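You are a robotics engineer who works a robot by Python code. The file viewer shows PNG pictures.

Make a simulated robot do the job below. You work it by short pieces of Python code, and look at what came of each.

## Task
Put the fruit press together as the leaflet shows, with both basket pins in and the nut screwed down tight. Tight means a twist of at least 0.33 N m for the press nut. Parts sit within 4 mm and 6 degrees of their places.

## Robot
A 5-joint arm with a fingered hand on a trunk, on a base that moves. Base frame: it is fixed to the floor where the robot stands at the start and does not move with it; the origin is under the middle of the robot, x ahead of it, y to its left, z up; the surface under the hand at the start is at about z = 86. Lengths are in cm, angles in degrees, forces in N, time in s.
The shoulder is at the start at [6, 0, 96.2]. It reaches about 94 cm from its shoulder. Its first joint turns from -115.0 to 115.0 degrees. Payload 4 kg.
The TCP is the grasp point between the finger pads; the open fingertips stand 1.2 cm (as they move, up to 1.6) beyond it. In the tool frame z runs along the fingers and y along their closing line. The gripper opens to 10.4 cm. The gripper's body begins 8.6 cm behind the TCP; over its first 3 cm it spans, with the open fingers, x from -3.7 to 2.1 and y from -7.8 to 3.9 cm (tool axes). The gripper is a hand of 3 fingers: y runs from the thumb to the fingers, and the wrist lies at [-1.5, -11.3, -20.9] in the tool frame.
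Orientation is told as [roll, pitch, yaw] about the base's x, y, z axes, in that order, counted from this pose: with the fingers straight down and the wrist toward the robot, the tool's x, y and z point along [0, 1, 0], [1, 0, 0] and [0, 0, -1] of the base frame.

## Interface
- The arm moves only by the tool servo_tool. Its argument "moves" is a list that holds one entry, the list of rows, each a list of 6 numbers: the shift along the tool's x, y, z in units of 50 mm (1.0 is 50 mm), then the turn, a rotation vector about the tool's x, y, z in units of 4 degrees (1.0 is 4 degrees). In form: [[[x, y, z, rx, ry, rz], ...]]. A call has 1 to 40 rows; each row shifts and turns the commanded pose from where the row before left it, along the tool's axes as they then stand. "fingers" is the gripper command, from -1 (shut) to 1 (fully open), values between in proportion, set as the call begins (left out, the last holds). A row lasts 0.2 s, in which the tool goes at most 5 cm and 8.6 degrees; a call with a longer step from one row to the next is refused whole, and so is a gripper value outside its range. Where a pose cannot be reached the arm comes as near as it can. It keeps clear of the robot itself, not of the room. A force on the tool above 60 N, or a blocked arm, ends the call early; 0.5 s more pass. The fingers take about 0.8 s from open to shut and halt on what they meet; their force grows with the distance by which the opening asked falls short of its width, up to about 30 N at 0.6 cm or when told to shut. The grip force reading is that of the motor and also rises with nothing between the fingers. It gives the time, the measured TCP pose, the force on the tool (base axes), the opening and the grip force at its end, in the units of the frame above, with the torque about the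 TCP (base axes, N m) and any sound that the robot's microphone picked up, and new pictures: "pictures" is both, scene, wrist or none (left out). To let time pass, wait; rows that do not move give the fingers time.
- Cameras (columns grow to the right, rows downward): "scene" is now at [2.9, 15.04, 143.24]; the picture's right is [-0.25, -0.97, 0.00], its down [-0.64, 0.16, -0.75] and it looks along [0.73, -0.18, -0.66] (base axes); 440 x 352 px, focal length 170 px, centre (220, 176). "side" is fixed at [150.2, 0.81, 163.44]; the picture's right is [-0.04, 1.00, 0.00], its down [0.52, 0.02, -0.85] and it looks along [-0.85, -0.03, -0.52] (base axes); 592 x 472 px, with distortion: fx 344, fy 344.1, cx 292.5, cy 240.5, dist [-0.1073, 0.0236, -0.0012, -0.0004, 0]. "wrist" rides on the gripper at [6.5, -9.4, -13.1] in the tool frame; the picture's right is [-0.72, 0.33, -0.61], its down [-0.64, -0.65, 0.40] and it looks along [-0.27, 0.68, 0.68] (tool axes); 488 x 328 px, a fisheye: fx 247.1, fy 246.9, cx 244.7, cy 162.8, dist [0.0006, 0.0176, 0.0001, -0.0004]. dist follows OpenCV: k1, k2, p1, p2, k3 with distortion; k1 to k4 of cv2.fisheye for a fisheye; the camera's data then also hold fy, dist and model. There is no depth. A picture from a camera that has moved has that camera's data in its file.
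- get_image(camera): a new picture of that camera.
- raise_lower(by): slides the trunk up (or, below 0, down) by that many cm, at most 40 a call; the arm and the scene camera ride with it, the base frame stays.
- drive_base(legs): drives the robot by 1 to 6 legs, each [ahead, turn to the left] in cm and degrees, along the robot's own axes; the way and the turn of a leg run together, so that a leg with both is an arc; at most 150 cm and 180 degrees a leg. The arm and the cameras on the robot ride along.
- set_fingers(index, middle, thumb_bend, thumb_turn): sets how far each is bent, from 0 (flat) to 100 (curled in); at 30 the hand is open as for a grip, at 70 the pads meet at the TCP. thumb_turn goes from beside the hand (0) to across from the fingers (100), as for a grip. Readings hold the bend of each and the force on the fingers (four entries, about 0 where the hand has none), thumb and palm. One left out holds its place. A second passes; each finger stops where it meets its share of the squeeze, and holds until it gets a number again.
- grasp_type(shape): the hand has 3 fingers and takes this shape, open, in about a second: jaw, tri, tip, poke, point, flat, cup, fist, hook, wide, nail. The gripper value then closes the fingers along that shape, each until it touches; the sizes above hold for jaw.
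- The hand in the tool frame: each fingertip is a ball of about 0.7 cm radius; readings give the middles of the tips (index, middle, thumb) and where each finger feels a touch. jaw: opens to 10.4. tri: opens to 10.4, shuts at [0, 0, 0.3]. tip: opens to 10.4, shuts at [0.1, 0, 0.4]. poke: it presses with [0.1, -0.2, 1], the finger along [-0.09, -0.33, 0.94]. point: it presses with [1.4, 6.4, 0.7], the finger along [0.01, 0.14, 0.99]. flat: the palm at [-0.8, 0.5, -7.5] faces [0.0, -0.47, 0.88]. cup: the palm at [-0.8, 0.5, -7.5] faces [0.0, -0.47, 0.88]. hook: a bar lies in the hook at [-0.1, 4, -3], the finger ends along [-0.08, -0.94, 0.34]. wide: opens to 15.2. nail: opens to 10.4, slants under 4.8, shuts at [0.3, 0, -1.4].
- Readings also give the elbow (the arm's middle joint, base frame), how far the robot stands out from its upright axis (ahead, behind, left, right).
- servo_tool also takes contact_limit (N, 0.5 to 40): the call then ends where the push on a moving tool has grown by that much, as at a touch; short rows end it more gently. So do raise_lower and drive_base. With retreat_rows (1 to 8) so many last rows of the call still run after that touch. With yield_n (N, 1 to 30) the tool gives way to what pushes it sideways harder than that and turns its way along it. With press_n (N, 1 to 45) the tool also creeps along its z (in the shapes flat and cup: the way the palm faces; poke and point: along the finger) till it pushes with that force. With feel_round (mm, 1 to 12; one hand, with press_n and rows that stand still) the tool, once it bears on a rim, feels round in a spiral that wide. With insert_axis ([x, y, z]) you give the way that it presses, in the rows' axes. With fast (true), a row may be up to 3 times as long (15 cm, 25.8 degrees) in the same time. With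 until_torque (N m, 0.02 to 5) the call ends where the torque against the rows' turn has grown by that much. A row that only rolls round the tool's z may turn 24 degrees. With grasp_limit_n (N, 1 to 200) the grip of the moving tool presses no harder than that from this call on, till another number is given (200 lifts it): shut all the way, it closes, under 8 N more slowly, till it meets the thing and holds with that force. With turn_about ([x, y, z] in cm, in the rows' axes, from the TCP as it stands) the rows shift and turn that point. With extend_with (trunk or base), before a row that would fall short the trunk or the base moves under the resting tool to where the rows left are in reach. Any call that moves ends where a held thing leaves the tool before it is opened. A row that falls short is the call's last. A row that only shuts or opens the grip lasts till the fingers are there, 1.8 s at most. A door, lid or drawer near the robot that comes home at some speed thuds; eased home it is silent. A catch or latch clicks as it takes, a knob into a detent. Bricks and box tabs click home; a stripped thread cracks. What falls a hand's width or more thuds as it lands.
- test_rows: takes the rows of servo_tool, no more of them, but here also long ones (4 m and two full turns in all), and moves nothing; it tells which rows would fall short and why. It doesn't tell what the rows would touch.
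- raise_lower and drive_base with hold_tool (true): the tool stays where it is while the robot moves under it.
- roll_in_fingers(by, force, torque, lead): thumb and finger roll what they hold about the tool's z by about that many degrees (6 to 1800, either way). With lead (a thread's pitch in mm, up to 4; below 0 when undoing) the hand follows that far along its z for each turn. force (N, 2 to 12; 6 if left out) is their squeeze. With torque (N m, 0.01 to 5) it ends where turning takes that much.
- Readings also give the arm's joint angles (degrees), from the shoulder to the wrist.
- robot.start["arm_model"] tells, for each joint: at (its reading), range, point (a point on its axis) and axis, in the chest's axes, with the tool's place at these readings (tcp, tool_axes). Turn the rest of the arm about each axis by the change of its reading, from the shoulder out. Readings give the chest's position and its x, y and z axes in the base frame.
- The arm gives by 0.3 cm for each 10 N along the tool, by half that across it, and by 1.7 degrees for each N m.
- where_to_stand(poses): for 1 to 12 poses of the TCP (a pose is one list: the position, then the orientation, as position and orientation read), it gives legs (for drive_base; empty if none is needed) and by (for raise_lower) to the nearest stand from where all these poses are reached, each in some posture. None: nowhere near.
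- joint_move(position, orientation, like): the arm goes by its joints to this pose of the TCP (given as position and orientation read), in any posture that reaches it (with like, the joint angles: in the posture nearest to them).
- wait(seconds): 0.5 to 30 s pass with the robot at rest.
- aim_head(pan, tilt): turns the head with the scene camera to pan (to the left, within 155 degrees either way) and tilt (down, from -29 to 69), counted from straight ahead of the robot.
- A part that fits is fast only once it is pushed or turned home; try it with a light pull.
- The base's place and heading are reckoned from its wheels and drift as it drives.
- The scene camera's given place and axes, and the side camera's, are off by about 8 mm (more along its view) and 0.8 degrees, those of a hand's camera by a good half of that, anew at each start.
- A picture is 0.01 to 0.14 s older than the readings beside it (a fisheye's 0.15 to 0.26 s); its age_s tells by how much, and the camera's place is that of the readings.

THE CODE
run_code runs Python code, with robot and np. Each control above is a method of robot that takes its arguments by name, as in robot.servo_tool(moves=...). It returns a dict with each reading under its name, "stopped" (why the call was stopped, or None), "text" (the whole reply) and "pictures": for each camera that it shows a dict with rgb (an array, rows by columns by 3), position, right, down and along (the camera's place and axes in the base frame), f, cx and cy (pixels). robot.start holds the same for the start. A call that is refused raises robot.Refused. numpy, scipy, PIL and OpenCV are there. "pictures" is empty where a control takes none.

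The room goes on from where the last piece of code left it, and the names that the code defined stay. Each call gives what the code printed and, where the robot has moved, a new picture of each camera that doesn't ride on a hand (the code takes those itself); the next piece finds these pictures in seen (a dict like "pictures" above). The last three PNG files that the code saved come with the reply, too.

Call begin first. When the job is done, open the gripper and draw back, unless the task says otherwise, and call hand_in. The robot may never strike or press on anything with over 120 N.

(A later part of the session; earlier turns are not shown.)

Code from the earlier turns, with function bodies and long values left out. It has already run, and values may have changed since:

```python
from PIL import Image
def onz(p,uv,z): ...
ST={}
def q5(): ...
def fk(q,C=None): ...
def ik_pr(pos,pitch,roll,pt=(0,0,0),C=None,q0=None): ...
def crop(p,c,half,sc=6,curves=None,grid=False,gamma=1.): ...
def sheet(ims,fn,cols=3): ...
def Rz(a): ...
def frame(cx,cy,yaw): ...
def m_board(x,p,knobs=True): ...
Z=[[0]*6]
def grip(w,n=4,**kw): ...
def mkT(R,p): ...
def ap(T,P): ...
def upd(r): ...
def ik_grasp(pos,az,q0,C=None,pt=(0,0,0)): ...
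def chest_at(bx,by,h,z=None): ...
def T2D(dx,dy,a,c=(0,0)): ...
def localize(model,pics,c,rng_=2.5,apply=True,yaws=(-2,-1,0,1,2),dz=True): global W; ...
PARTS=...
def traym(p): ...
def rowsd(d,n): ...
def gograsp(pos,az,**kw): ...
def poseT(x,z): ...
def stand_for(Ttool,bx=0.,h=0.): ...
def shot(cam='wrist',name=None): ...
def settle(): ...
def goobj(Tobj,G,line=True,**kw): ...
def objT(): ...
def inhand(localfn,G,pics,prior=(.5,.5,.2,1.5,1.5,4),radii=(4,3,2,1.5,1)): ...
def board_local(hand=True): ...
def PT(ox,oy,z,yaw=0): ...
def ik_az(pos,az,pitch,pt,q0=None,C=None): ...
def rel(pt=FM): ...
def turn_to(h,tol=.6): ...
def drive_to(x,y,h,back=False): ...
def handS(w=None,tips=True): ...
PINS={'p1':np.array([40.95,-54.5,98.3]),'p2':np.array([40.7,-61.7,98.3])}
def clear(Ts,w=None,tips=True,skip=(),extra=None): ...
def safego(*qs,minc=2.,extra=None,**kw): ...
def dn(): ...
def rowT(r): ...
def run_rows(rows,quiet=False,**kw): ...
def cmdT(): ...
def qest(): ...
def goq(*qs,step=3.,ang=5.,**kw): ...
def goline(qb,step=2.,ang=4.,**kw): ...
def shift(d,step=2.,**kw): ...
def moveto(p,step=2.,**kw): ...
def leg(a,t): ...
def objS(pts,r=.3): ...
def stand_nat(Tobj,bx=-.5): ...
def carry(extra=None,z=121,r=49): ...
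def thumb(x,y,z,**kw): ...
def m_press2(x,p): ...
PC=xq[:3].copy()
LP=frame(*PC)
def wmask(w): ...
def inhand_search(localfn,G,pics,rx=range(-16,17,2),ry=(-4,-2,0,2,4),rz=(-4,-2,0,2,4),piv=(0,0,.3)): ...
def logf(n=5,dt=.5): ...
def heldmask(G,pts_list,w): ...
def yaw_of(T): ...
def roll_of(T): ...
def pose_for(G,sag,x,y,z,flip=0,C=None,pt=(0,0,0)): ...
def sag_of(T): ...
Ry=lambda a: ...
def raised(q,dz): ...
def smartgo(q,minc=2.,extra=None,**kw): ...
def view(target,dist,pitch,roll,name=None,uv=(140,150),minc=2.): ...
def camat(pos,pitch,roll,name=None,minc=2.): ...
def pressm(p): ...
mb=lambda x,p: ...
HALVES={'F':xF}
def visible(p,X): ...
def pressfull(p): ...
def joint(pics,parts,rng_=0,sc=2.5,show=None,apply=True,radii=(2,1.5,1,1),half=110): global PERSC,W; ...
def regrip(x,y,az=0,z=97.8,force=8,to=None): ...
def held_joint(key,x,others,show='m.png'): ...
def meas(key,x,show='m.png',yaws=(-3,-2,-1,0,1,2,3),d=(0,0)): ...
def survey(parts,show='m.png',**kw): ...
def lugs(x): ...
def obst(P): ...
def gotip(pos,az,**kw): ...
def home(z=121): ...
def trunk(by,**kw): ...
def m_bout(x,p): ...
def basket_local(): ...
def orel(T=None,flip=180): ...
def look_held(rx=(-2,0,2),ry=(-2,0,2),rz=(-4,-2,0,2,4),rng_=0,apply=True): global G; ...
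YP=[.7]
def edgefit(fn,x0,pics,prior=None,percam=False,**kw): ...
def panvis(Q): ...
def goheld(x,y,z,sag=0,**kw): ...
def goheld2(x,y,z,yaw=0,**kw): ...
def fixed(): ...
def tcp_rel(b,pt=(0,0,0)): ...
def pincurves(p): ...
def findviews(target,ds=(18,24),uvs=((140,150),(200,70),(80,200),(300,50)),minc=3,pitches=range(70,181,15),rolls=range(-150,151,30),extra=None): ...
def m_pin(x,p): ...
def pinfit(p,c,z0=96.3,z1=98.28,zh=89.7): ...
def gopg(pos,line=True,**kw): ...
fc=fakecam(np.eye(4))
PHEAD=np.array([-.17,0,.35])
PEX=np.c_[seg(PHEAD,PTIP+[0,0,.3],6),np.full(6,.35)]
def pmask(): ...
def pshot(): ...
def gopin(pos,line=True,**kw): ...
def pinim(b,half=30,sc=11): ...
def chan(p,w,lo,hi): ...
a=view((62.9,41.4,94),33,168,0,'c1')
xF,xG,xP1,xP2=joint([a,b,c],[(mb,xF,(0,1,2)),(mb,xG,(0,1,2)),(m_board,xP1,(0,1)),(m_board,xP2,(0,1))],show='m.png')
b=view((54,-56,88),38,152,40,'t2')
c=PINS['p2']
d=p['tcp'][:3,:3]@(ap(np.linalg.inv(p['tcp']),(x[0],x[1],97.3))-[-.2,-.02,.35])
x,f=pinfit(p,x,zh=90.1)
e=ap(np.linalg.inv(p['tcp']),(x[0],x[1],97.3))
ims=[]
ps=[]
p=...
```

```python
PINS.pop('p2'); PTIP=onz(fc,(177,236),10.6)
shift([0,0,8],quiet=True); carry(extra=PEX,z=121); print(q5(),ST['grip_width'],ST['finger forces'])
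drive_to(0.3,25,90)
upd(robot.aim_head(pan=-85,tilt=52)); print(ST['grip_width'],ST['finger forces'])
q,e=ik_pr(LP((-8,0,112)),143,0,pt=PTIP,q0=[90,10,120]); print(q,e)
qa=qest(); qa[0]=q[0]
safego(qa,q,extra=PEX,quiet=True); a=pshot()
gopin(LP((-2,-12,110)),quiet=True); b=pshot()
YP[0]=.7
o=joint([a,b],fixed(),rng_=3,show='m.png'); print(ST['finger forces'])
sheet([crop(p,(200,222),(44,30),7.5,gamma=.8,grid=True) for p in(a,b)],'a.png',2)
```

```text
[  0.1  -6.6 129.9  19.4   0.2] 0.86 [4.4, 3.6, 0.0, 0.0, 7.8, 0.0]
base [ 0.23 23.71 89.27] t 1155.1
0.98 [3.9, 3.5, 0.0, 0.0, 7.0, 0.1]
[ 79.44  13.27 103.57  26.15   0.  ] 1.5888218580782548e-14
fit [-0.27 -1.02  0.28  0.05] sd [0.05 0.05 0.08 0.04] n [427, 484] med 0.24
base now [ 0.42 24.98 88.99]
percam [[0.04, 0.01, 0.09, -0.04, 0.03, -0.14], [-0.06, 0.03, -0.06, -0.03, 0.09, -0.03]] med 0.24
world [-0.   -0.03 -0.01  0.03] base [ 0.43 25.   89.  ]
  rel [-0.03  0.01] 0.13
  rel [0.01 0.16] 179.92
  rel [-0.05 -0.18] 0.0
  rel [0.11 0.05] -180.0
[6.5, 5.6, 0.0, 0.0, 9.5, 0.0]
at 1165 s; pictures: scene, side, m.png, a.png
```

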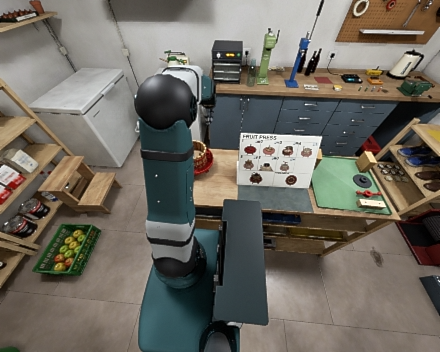

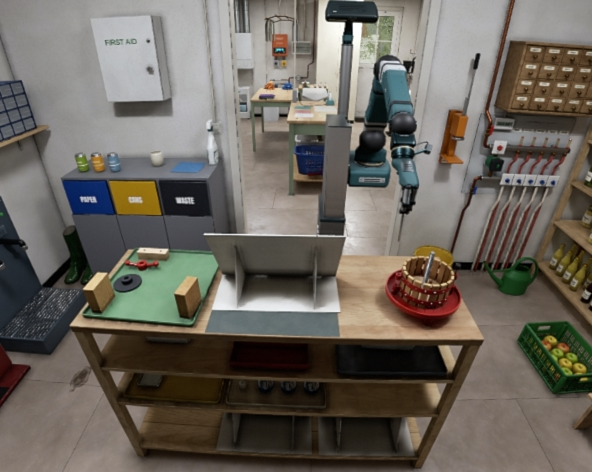

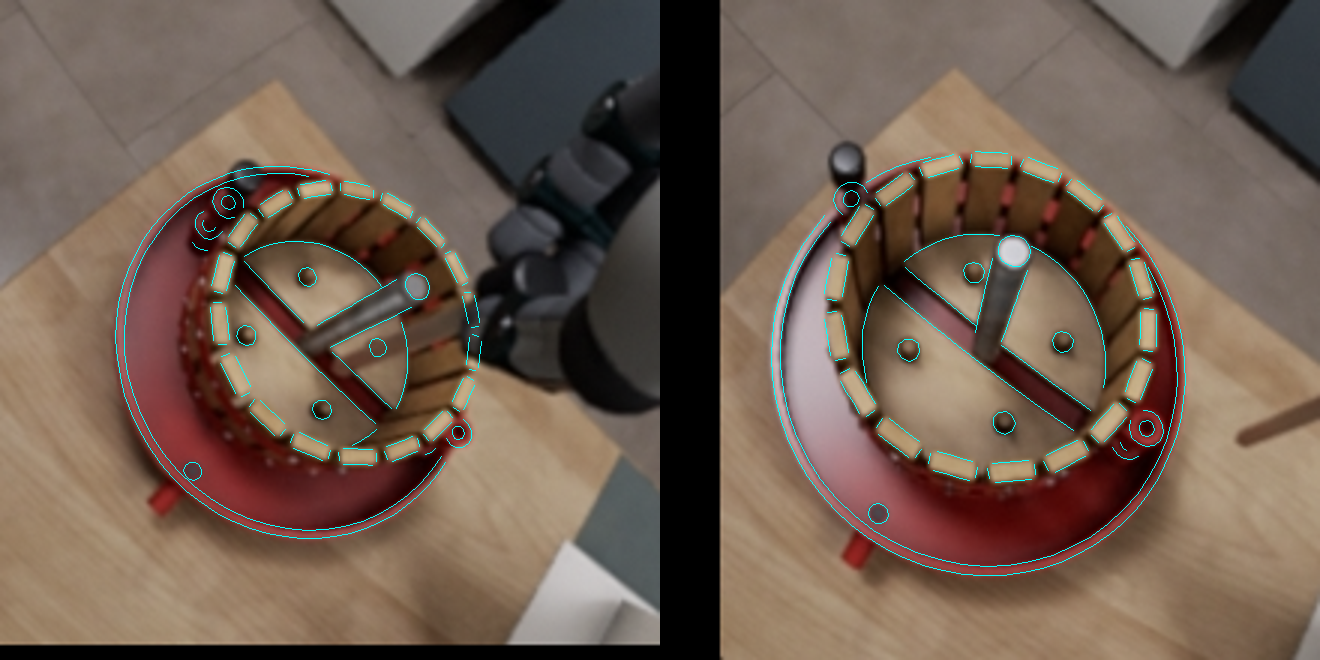

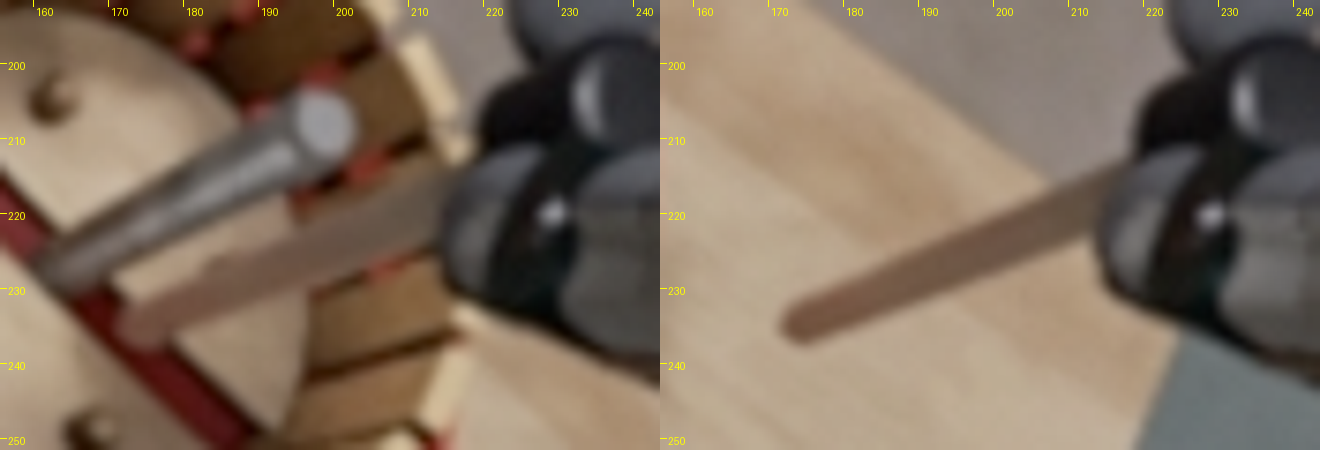

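```python
PTIP=onz(fc,(174.3,234.9),10.6); print(PTIP)
YP[0]=.15
hl=frame(*xG[:3])((0,9.37,0))
gopin(hl+[0,0,102],quiet=True); gopin(hl+[0,0,99.6],step=.6,contact_limit=3); b=pshot()
o=joint([b],fixed()); print(tcp_rel(b,PTIP),tcp_rel(b,PHEAD))
sheet(pinim(b)+[crop(chan(b,(0,1,0),0,140),ap(b['tcp'],PTIP),30,11,grid=True)],'a.png',2)
```

```text
[ 0.21 -0.3  10.6 ]
t 1168.4 pos [ 63.4   31.99 110.19] ori [ 0.2  0.1 -0.8] F [-0.3, 0.5, -0.8] M [0.02, 0.0, -0.03] w 0.88 gf 10.1 q [90.1 33.  95.9 14.2  0.1] stop: None 
   meas-cmd [ 0.   -0.01 -0.01] [ 0.2   0.07 -0.11]
percam [[-0.01, 0.01, 0.01, -0.08, 0.1, -0.11]] med 0.24
world [0.05 0.06 0.01 0.01] base [ 0.37 24.95 88.99]
  rel [-0.03  0.01] 0.13
  rel [0.01 0.16] 179.92
  rel [-0.05 -0.18] 0.0
  rel [0.11 0.05] -180.0
[-0.03 -9.25 99.55] [  0.29  -9.65 109.8 ]
at 1169 s; pictures: scene, side, a.png
```

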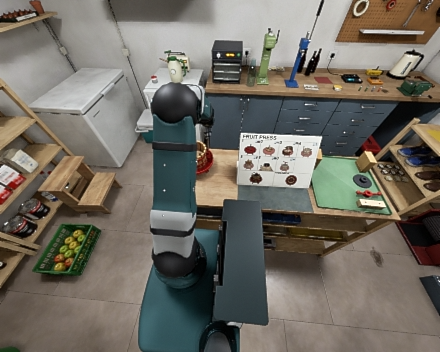

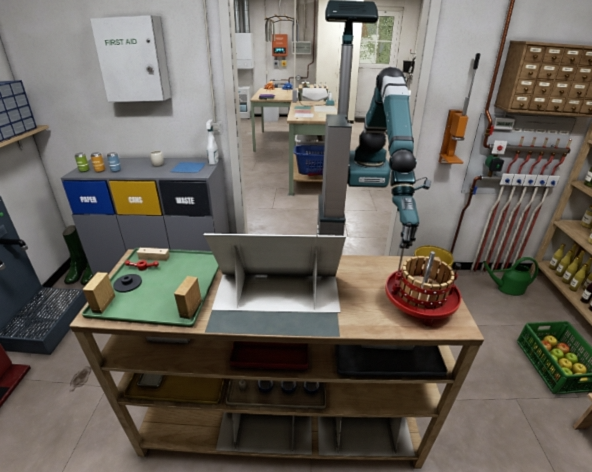

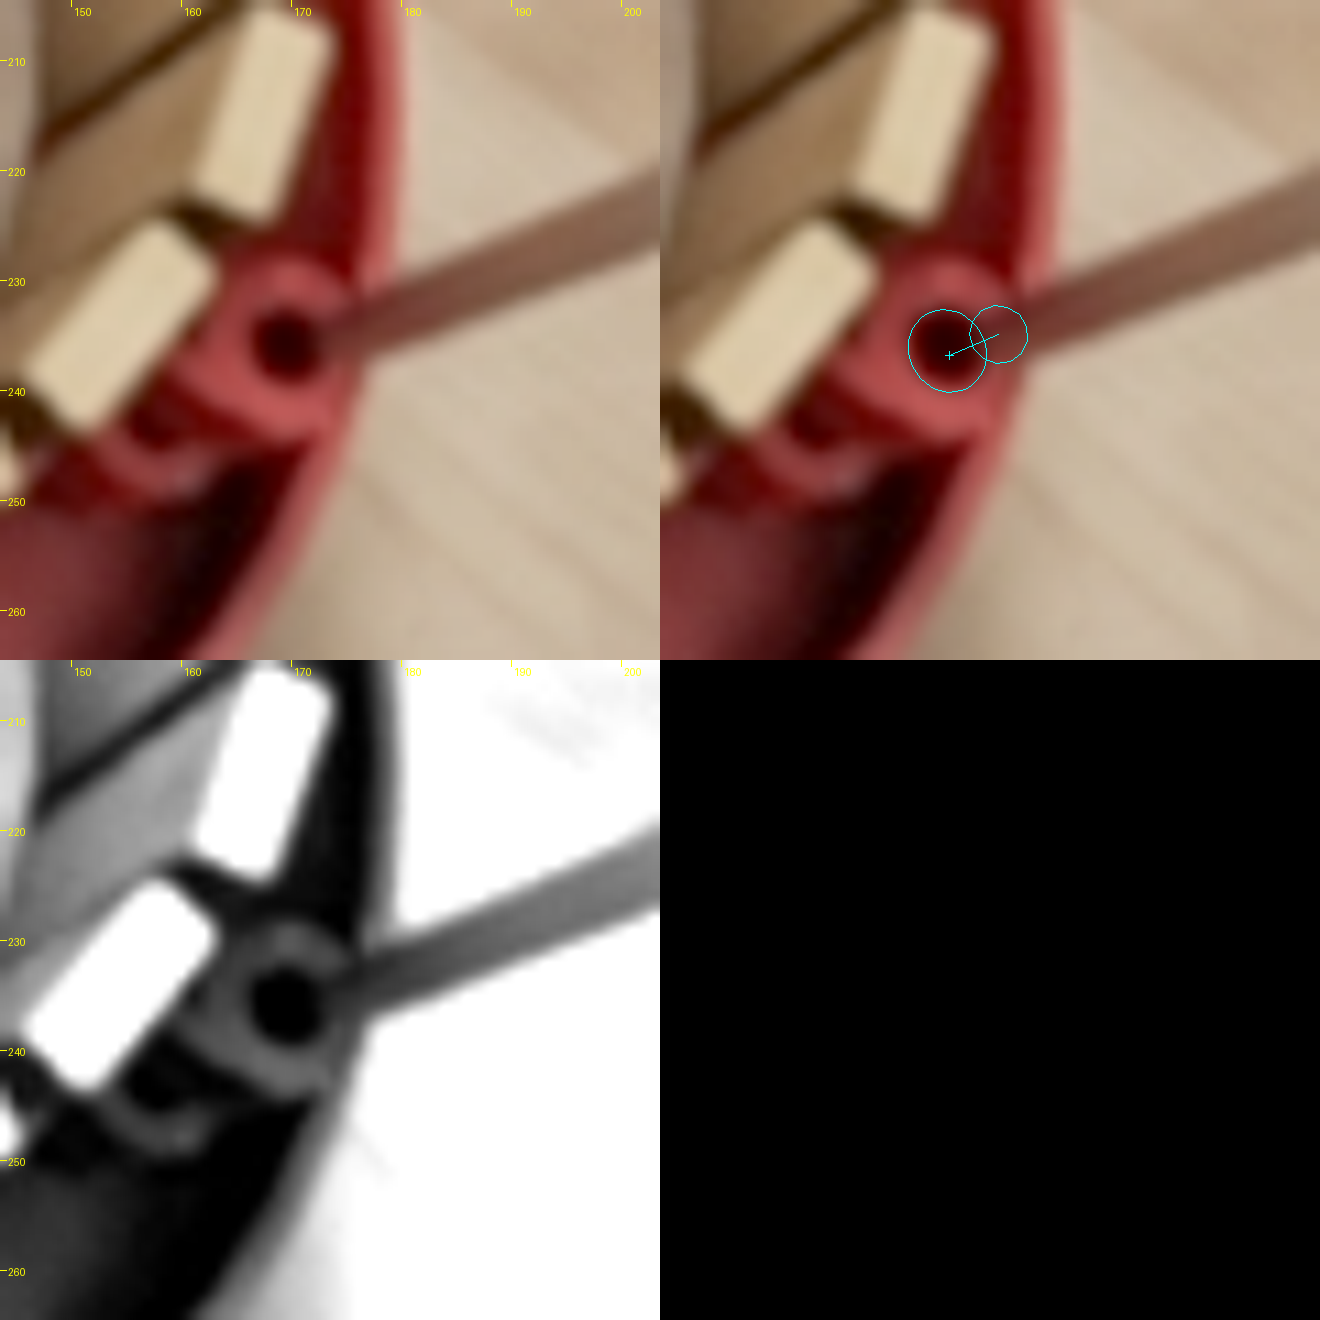

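```python
shift(Rz(PC[2])@[0.05,0.04,-2.4],step=.25,contact_limit=2.5)
if not ST['stopped']:
    shift(Rz(PC[2])@[-.32,.4,-2.0],step=.25,contact_limit=2.5)
b=pshot(); print(ST['mean force'],ST['finger forces'])
o=joint([b],fixed()); print(tcp_rel(b,PHEAD))
sheet([crop(b,(180,235),30,11,gamma=.7,grid=True),crop(chan(b,(0,1,0),0,110),(180,235),30,11,grid=True)],'a.png',2)
```

```text
t 1171.3 pos [ 63.39  32.01 107.82] ori [ 0.2  0.2 -0.8] F [-0.2, 0.1, -0.1] M [0.02, 0.01, 0.04] w 0.88 gf 9.8 q [90.1 35.3 96.5 11.4  0.2] stop: None 
   meas-cmd [-0.02  0.03  0.02] [ 0.2   0.17 -0.15]
t 1173.4 pos [ 63.03  32.25 105.89] ori [ 0.1  0.2 -0.2] F [0.3, 0.2, -0.1] M [0.0, -0.03, 0.06] w 0.87 gf 9.6 q [89.8 36.8 97.8  8.6  0. ] stop: None 
   meas-cmd [-0.05 -0.12  0.09] [0.1  0.18 0.09]
[0.59, -0.01, -0.3] [6.2, 6.1, 0.0, 0.0, 9.6, 0.1]
percam [[0.01, -0.01, -0.02, 0.01, 0.13, -0.06]] med 0.24
world [ 0.09 -0.04  0.   -0.02] base [ 0.29 24.98 88.99]
  rel [-0.03  0.01] 0.13
  rel [0.01 0.16] 179.92
  rel [-0.05 -0.18] 0.0
  rel [0.11 0.05] -180.0
[ -0.09  -9.31 105.49]
at 1174 s; pictures: scene, side, a.png
```

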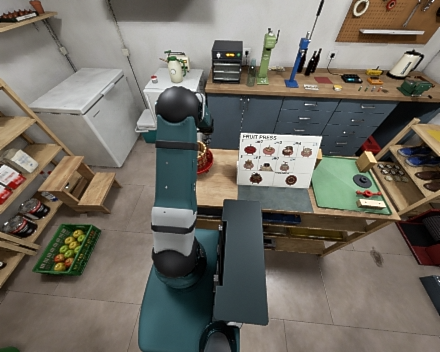

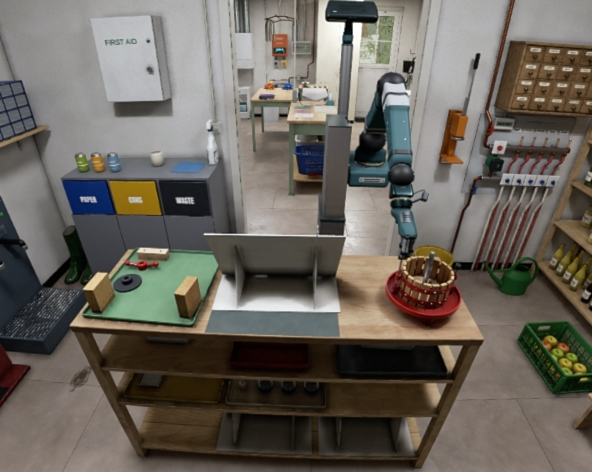

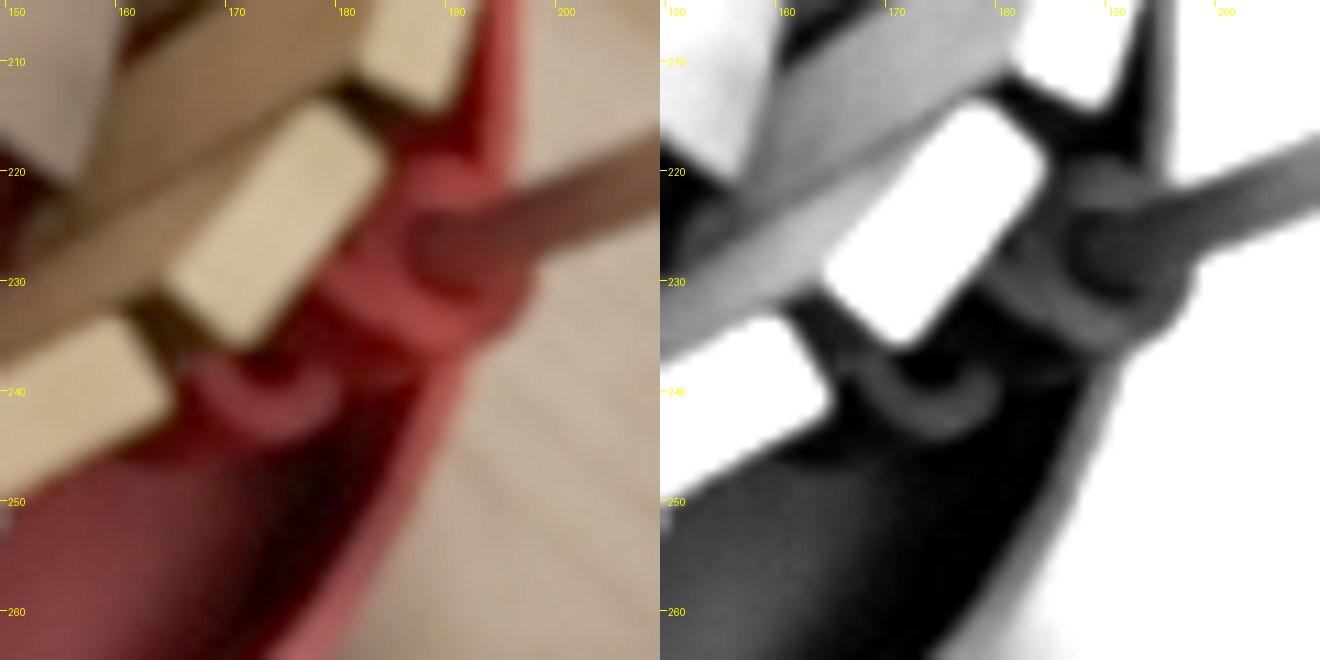

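```python
shift(Rz(PC[2])@[0.08,0.08,0],quiet=True)
for dz in(1.6,1.3,1.2):
    shift([0,0,-dz],step=.2,contact_limit=3.5); print('head',rel(PHEAD))
    if ST['stopped']: break
if not ST['stopped']:
  for i in range(4):
    shift([0,0,-.15],step=.05,contact_limit=3.5,quiet=True); st=ST['stopped']; settle(); print('head',rel(PHEAD),ST['mean force'],ST['finger forces'],st)
    if st or ST['mean force'][2]>3: break
b=pshot()
sheet([crop(b,(205,220),(60,45),8,gamma=.7)],'a.png',2)
```

```text
t 1176.1 pos [ 63.11  32.32 104.27] ori [ 0.1  0.2 -0.2] F [0.9, -0.6, 0.3] M [-0.01, -0.03, 0.01] w 0.86 gf 9.9 q [89.7 38.7 97.6  6.8  0. ] stop: None 
   meas-cmd [ 0.04 -0.17  0.07] [0.1  0.18 0.02]
head [  0.01  -9.28 103.92]
t 1178.2 pos [ 63.02  32.32 102.96] ori [ 0.2  0.2 -0.2] F [0.6, -0.3, -0.7] M [-0.02, -0.01, -0.01] w 0.75 gf 10.5 q [89.6 40.1 97.9  5.1  0.1] stop: None 
   meas-cmd [-0.05 -0.16  0.06] [0.2  0.17 0.01]
head [ -0.08  -9.26 102.61]
t 1180.1 pos [ 63.11  32.46 101.65] ori [ 0.1  0.1 -0.2] F [0.3, -0.2, 2.2] M [-0.04, -0.03, 0.0] w 0.75 gf 10.1 q [89.7 41.4 97.8  3.9  0. ] stop: None 
   meas-cmd [ 0.04 -0.03 -0.05] [0.1  0.08 0.02]
head [  0.01  -9.14 101.3 ]
head [  0.08  -9.2  101.29] [0.14, -0.22, 4.34] [4.9, 5.8, 0.0, 0.0, 9.7, 0.1] None
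at 1182 s; pictures: scene, side, a.png
```

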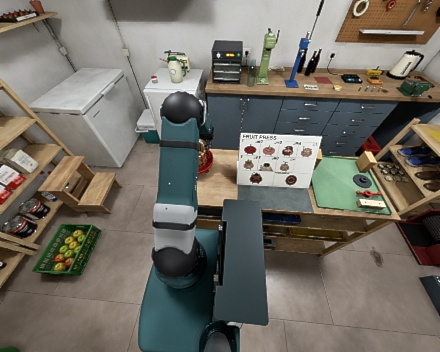

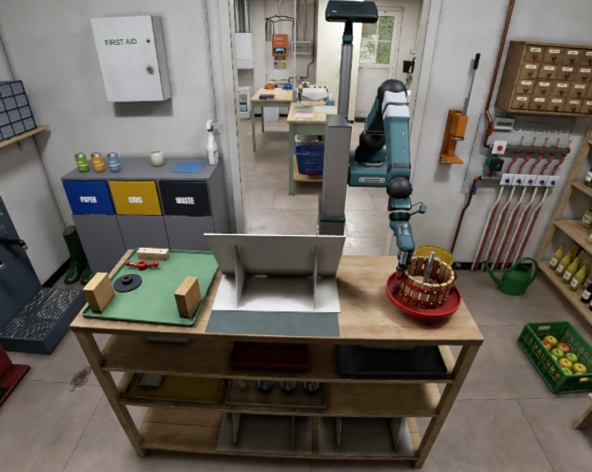

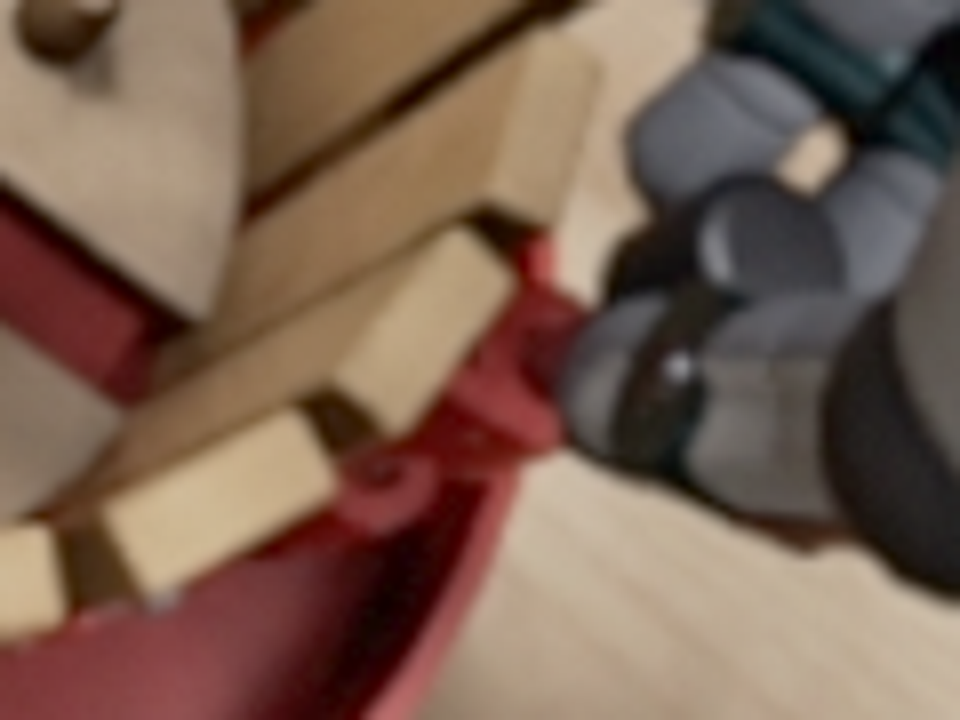

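```python
shift([0,0,.15],quiet=True); grip(3.6,6); print(ST['finger forces']); shift([0,0,10],step=1.5,quiet=True)
PINS['pr']=LP((0,-9.35,102.4))
grip(10,4)
YP[0]=.5
xF,xG,xP1,xP2=survey([(mb,xF,(0,1,2)),(mb,xG,(0,1,2)),(m_board,xP1,(0,1,2)),(m_board,xP2,(0,1,2))])
print(lugs(xF),lugs(xG)); HALVES['F']=xF; HALVES['G']=xG; print(xP1,xP2)
import os; print(sorted(os.listdir('.')))
```

```text
[0.0, 0.0, 0.0, 0.0, 0.1, 0.0]
percam [[-0.07, 0.03, 0.0, -0.11, 0.08, -0.14], [-0.08, -0.03, 0.06, -0.2, 0.15, -0.02], [0.13, -0.01, -0.02, -0.1, 0.08, -0.09]] med 0.2
world [-0.12 -0.05  0.12  0.03] base [ 0.37 25.17 88.87]
  rel [-0.03  0.02] -0.04
  rel [0.02 0.16] 179.6
  rel [-0.05 -0.14] -0.04
  rel [0.11 0.07] 179.65
[array([-0.03,  9.39]), array([-0.04, -9.35])] [array([-0.05, -9.21]), array([0.08, 9.53])]
[62.85 41.28  1.18 92.23  6.99  0.87  2.96  3.19 93.1   0.61] [ 63.01  41.49 180.87  92.23   6.99   0.87   2.96   3.19  93.1    0.61]
['.link', '.mark', '.new', '.shown', 'a.png', 'b.png', 'd.png', 'l0.png', 'l1.png', 'l2.png', 'm.png', 'm0.png', 'm2.png', 'now.json', 'pics', 'printed.txt', 's.png', 'w.png']
at 1199 s; pictures: scene, side, m.png, m2.png
```

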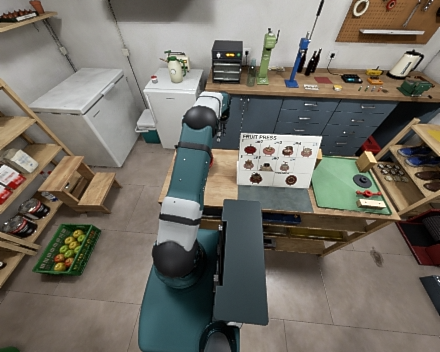

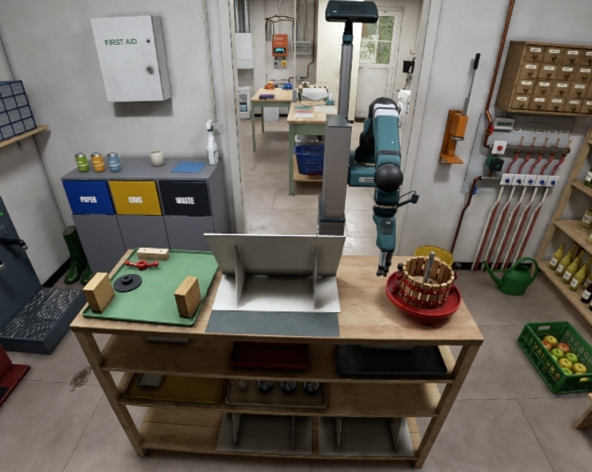

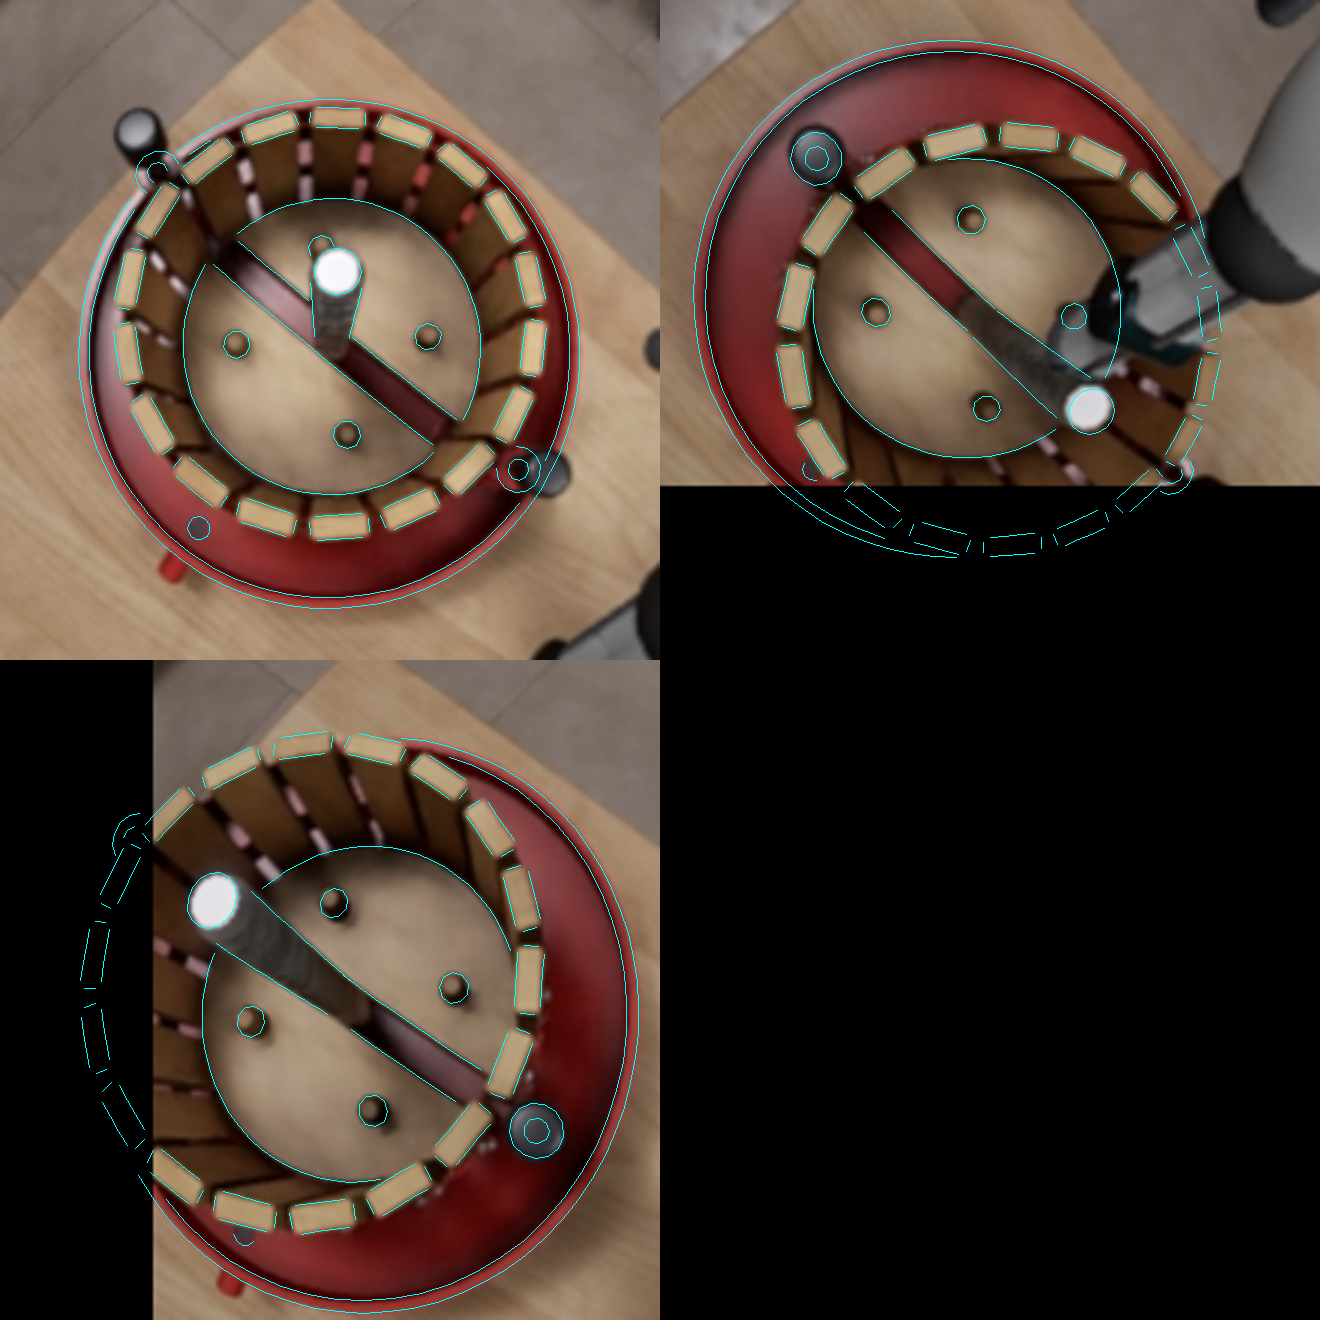

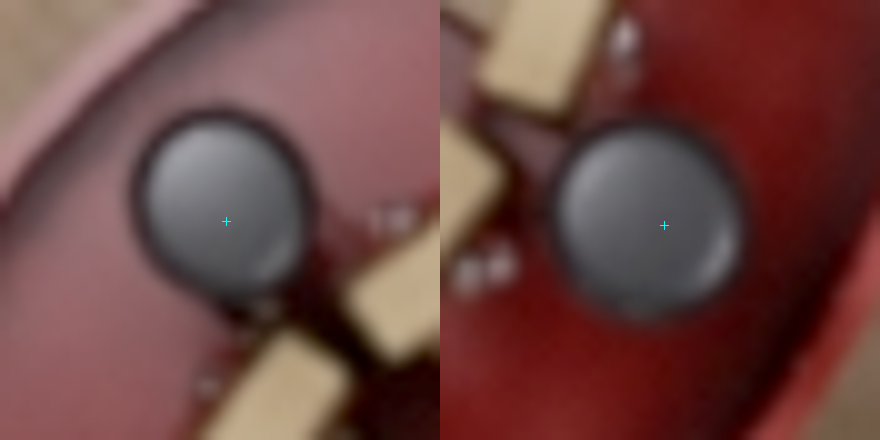

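```python
for n in('l0','l1','l2'):
    im=Image.open(n+'.png'); print(n,im.size); im.save('v_'+n+'.png')
```

```text
l0 (1220, 820)
l1 (1210, 1100)
l2 (1204, 896)
at 1199 s; pictures: v_l0.png, v_l1.png, v_l2.png
```

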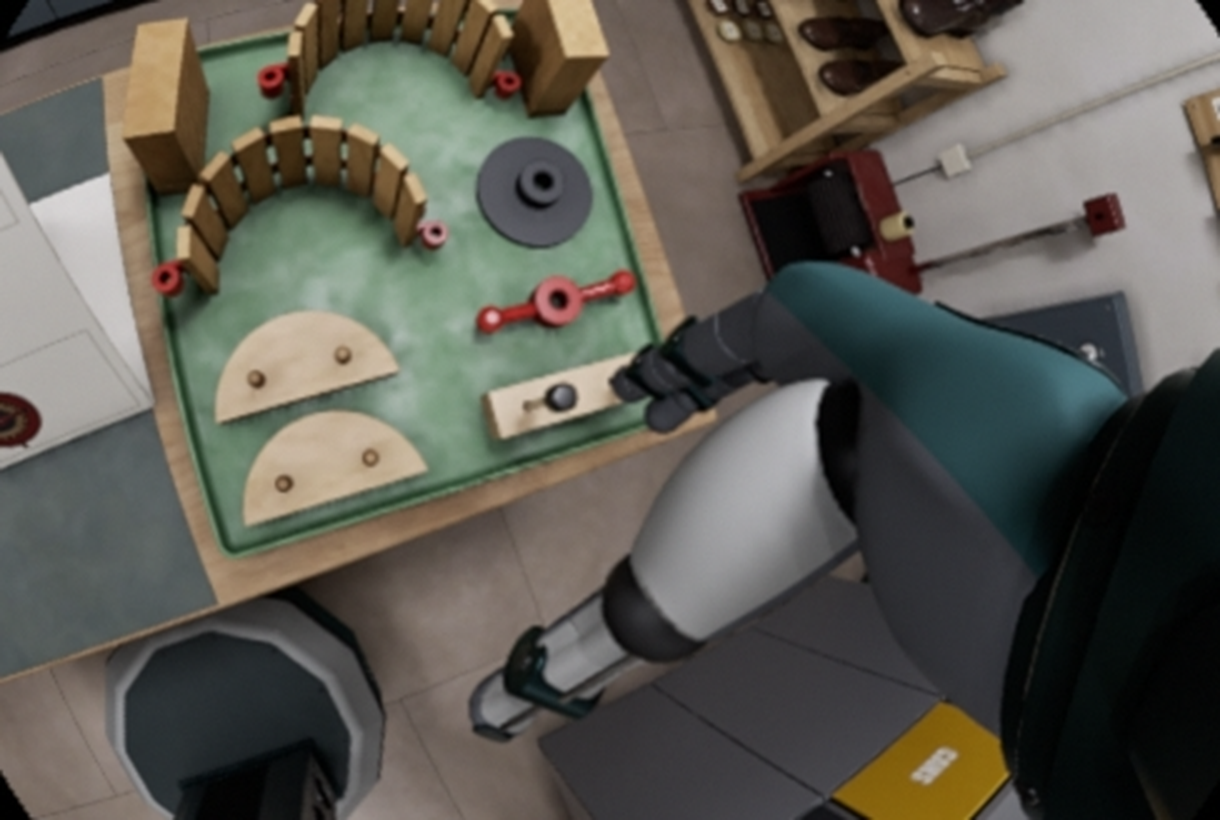

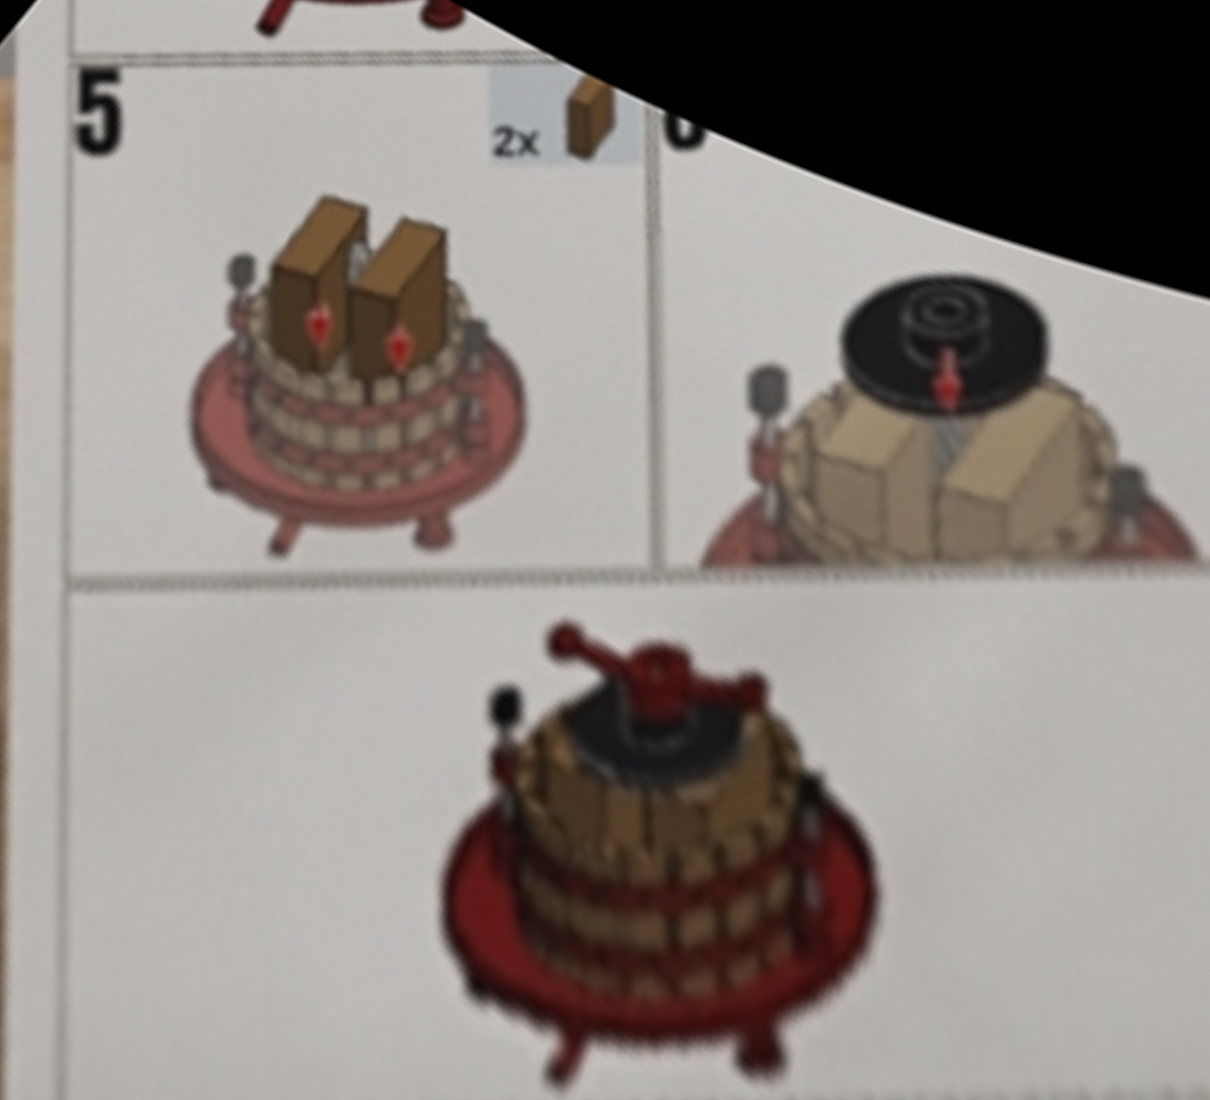

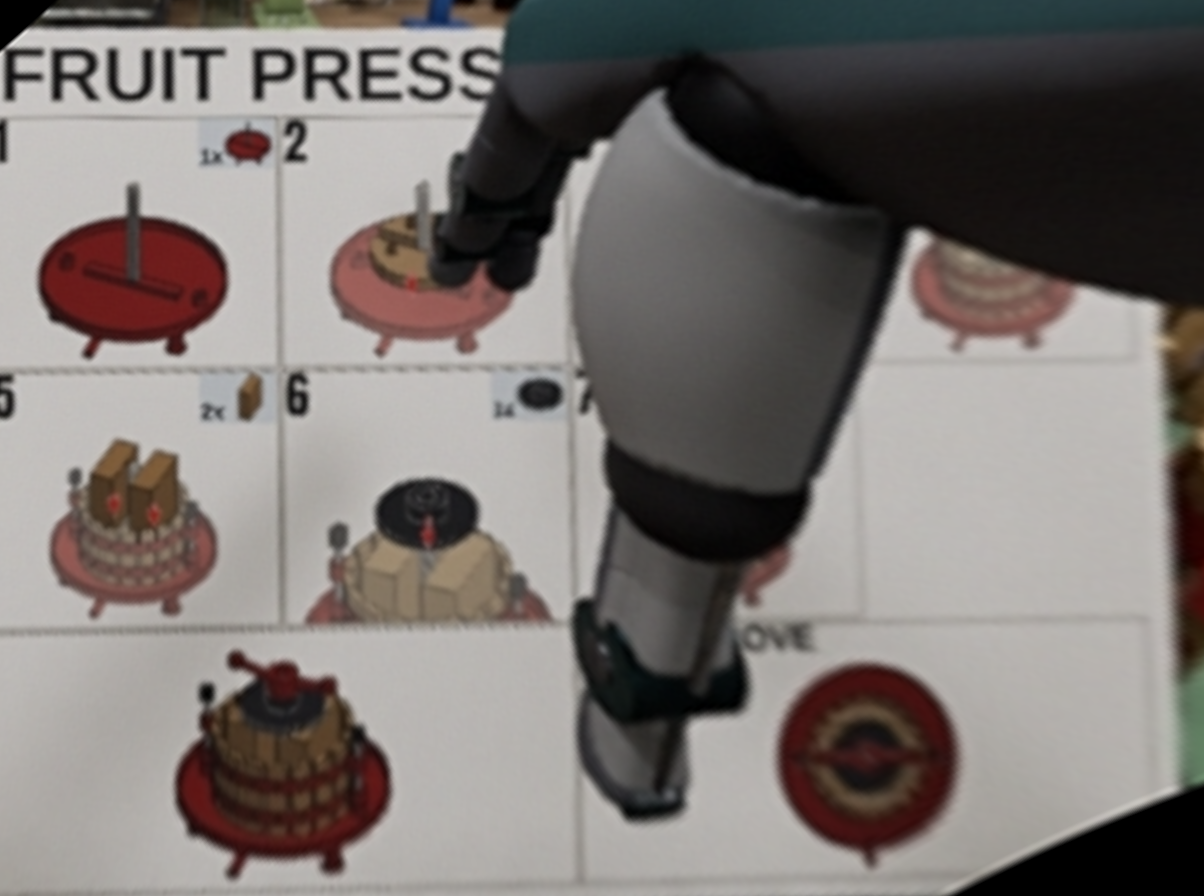

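```python
print(PARTS['L'][1],PARTS['R'][1])
for k,ys in(('L',(-25,-32,-38,-44)),('R',(-44,-50))):
    x=PARTS[k][1]
    for by in ys:
        C=chest_at(0,by,0); q,e,g=ik_grasp(np.array([x[0],x[1],95.4]),x[2],[0,40,90,10,0],C=C,pt=(-.2,0,.35)); T=fk(q,C)
        Gk=np.linalg.inv(T)@poseT(x,x[3])
        Ts=[mkT(T[:3,:3],T[:3,3]+[0,0,dz]) for dz in range(0,12,2)]
        oy=-3.2 if k=='L' else 3.2
        Tp=PT(0,oy,102.05,-2)@np.linalg.inv(Gk)
        print(k,by,q.round(0),round(g,1),clear(Ts,w=11,skip=(k,)),'| place',np.round(stand_for(Tp,0.3,90),1),clear([Tp],w=11))
```

```text
[ 69.22 -34.65 -10.69  96.43   4.54   1.83] [ 69.02 -65.04  -2.59  96.39   4.66   1.9 ]
L -25 [10. 50. 93. -0.  1.] 0.6 {'leaf': 0.9} | place [ 0.3 30.8 90. ] {'spindle': 2.0, 'halfF': 0.3, 'halfG': 0.3}
L -32 [ 4. 49. 96. -2.  8.] 5.0 {'leaf': 1.3} | place [ 0.3 23.9 90. ] {'spindle': 2.4, 'halfF': 0.2, 'halfG': 0.3}
L -38 [-1. 49. 96. -4. 15.] 9.0 {'leaf': 1.7} | place [ 0.3 17.8 90. ] {'spindle': 2.8, 'halfF': 0.2, 'halfG': 0.3}
L -44 [-6. 50. 96. -5. 21.] 13.2 {'leaf': 2.1} | place [ 0.3 11.5 90. ] {'pr': 4.9, 'spindle': 3.2, 'halfF': 0.1, 'halfG': 0.3}
R -44 [ 18.  53.  88.   1. -20.] -12.3 {} | place [ 0.3 57.3 90. ] {'spindle': 2.5, 'halfF': 0.2, 'halfG': 0.3}
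R -50 [ 14.  51.  91.  -0. -14.] -8.5 {} | place [ 0.3 51.4 90. ] {'spindle': 2.2, 'halfF': 0.2, 'halfG': 0.3}
at 1199 s; pictures: none, as the robot has not moved
```

```python
home()
drive_to(0,-42,0,back=True)
upd(robot.aim_head(pan=-10,tilt=50))
a=view((60,-48,88),39,165,0,'t1'); b=view((64,-48,90),36,150,20,'t2')
localize(traym,[a,b],(55,-50),rng_=3.5)
sheet([crop(p,(244,164),(244,164),2,curves=traym(p)) for p in(a,b)],'a.png',1)
```

```text
base [  0.18 -40.95   0.37] t 1215.8
fit [-0.72  1.55 -0.33 -0.02] sd [0.05 0.05 0.07 0.04] n [159, 128] med 0.2
base now [  0.86 -42.81   0.8 ]
at 1222 s; pictures: scene, side, a.png
```

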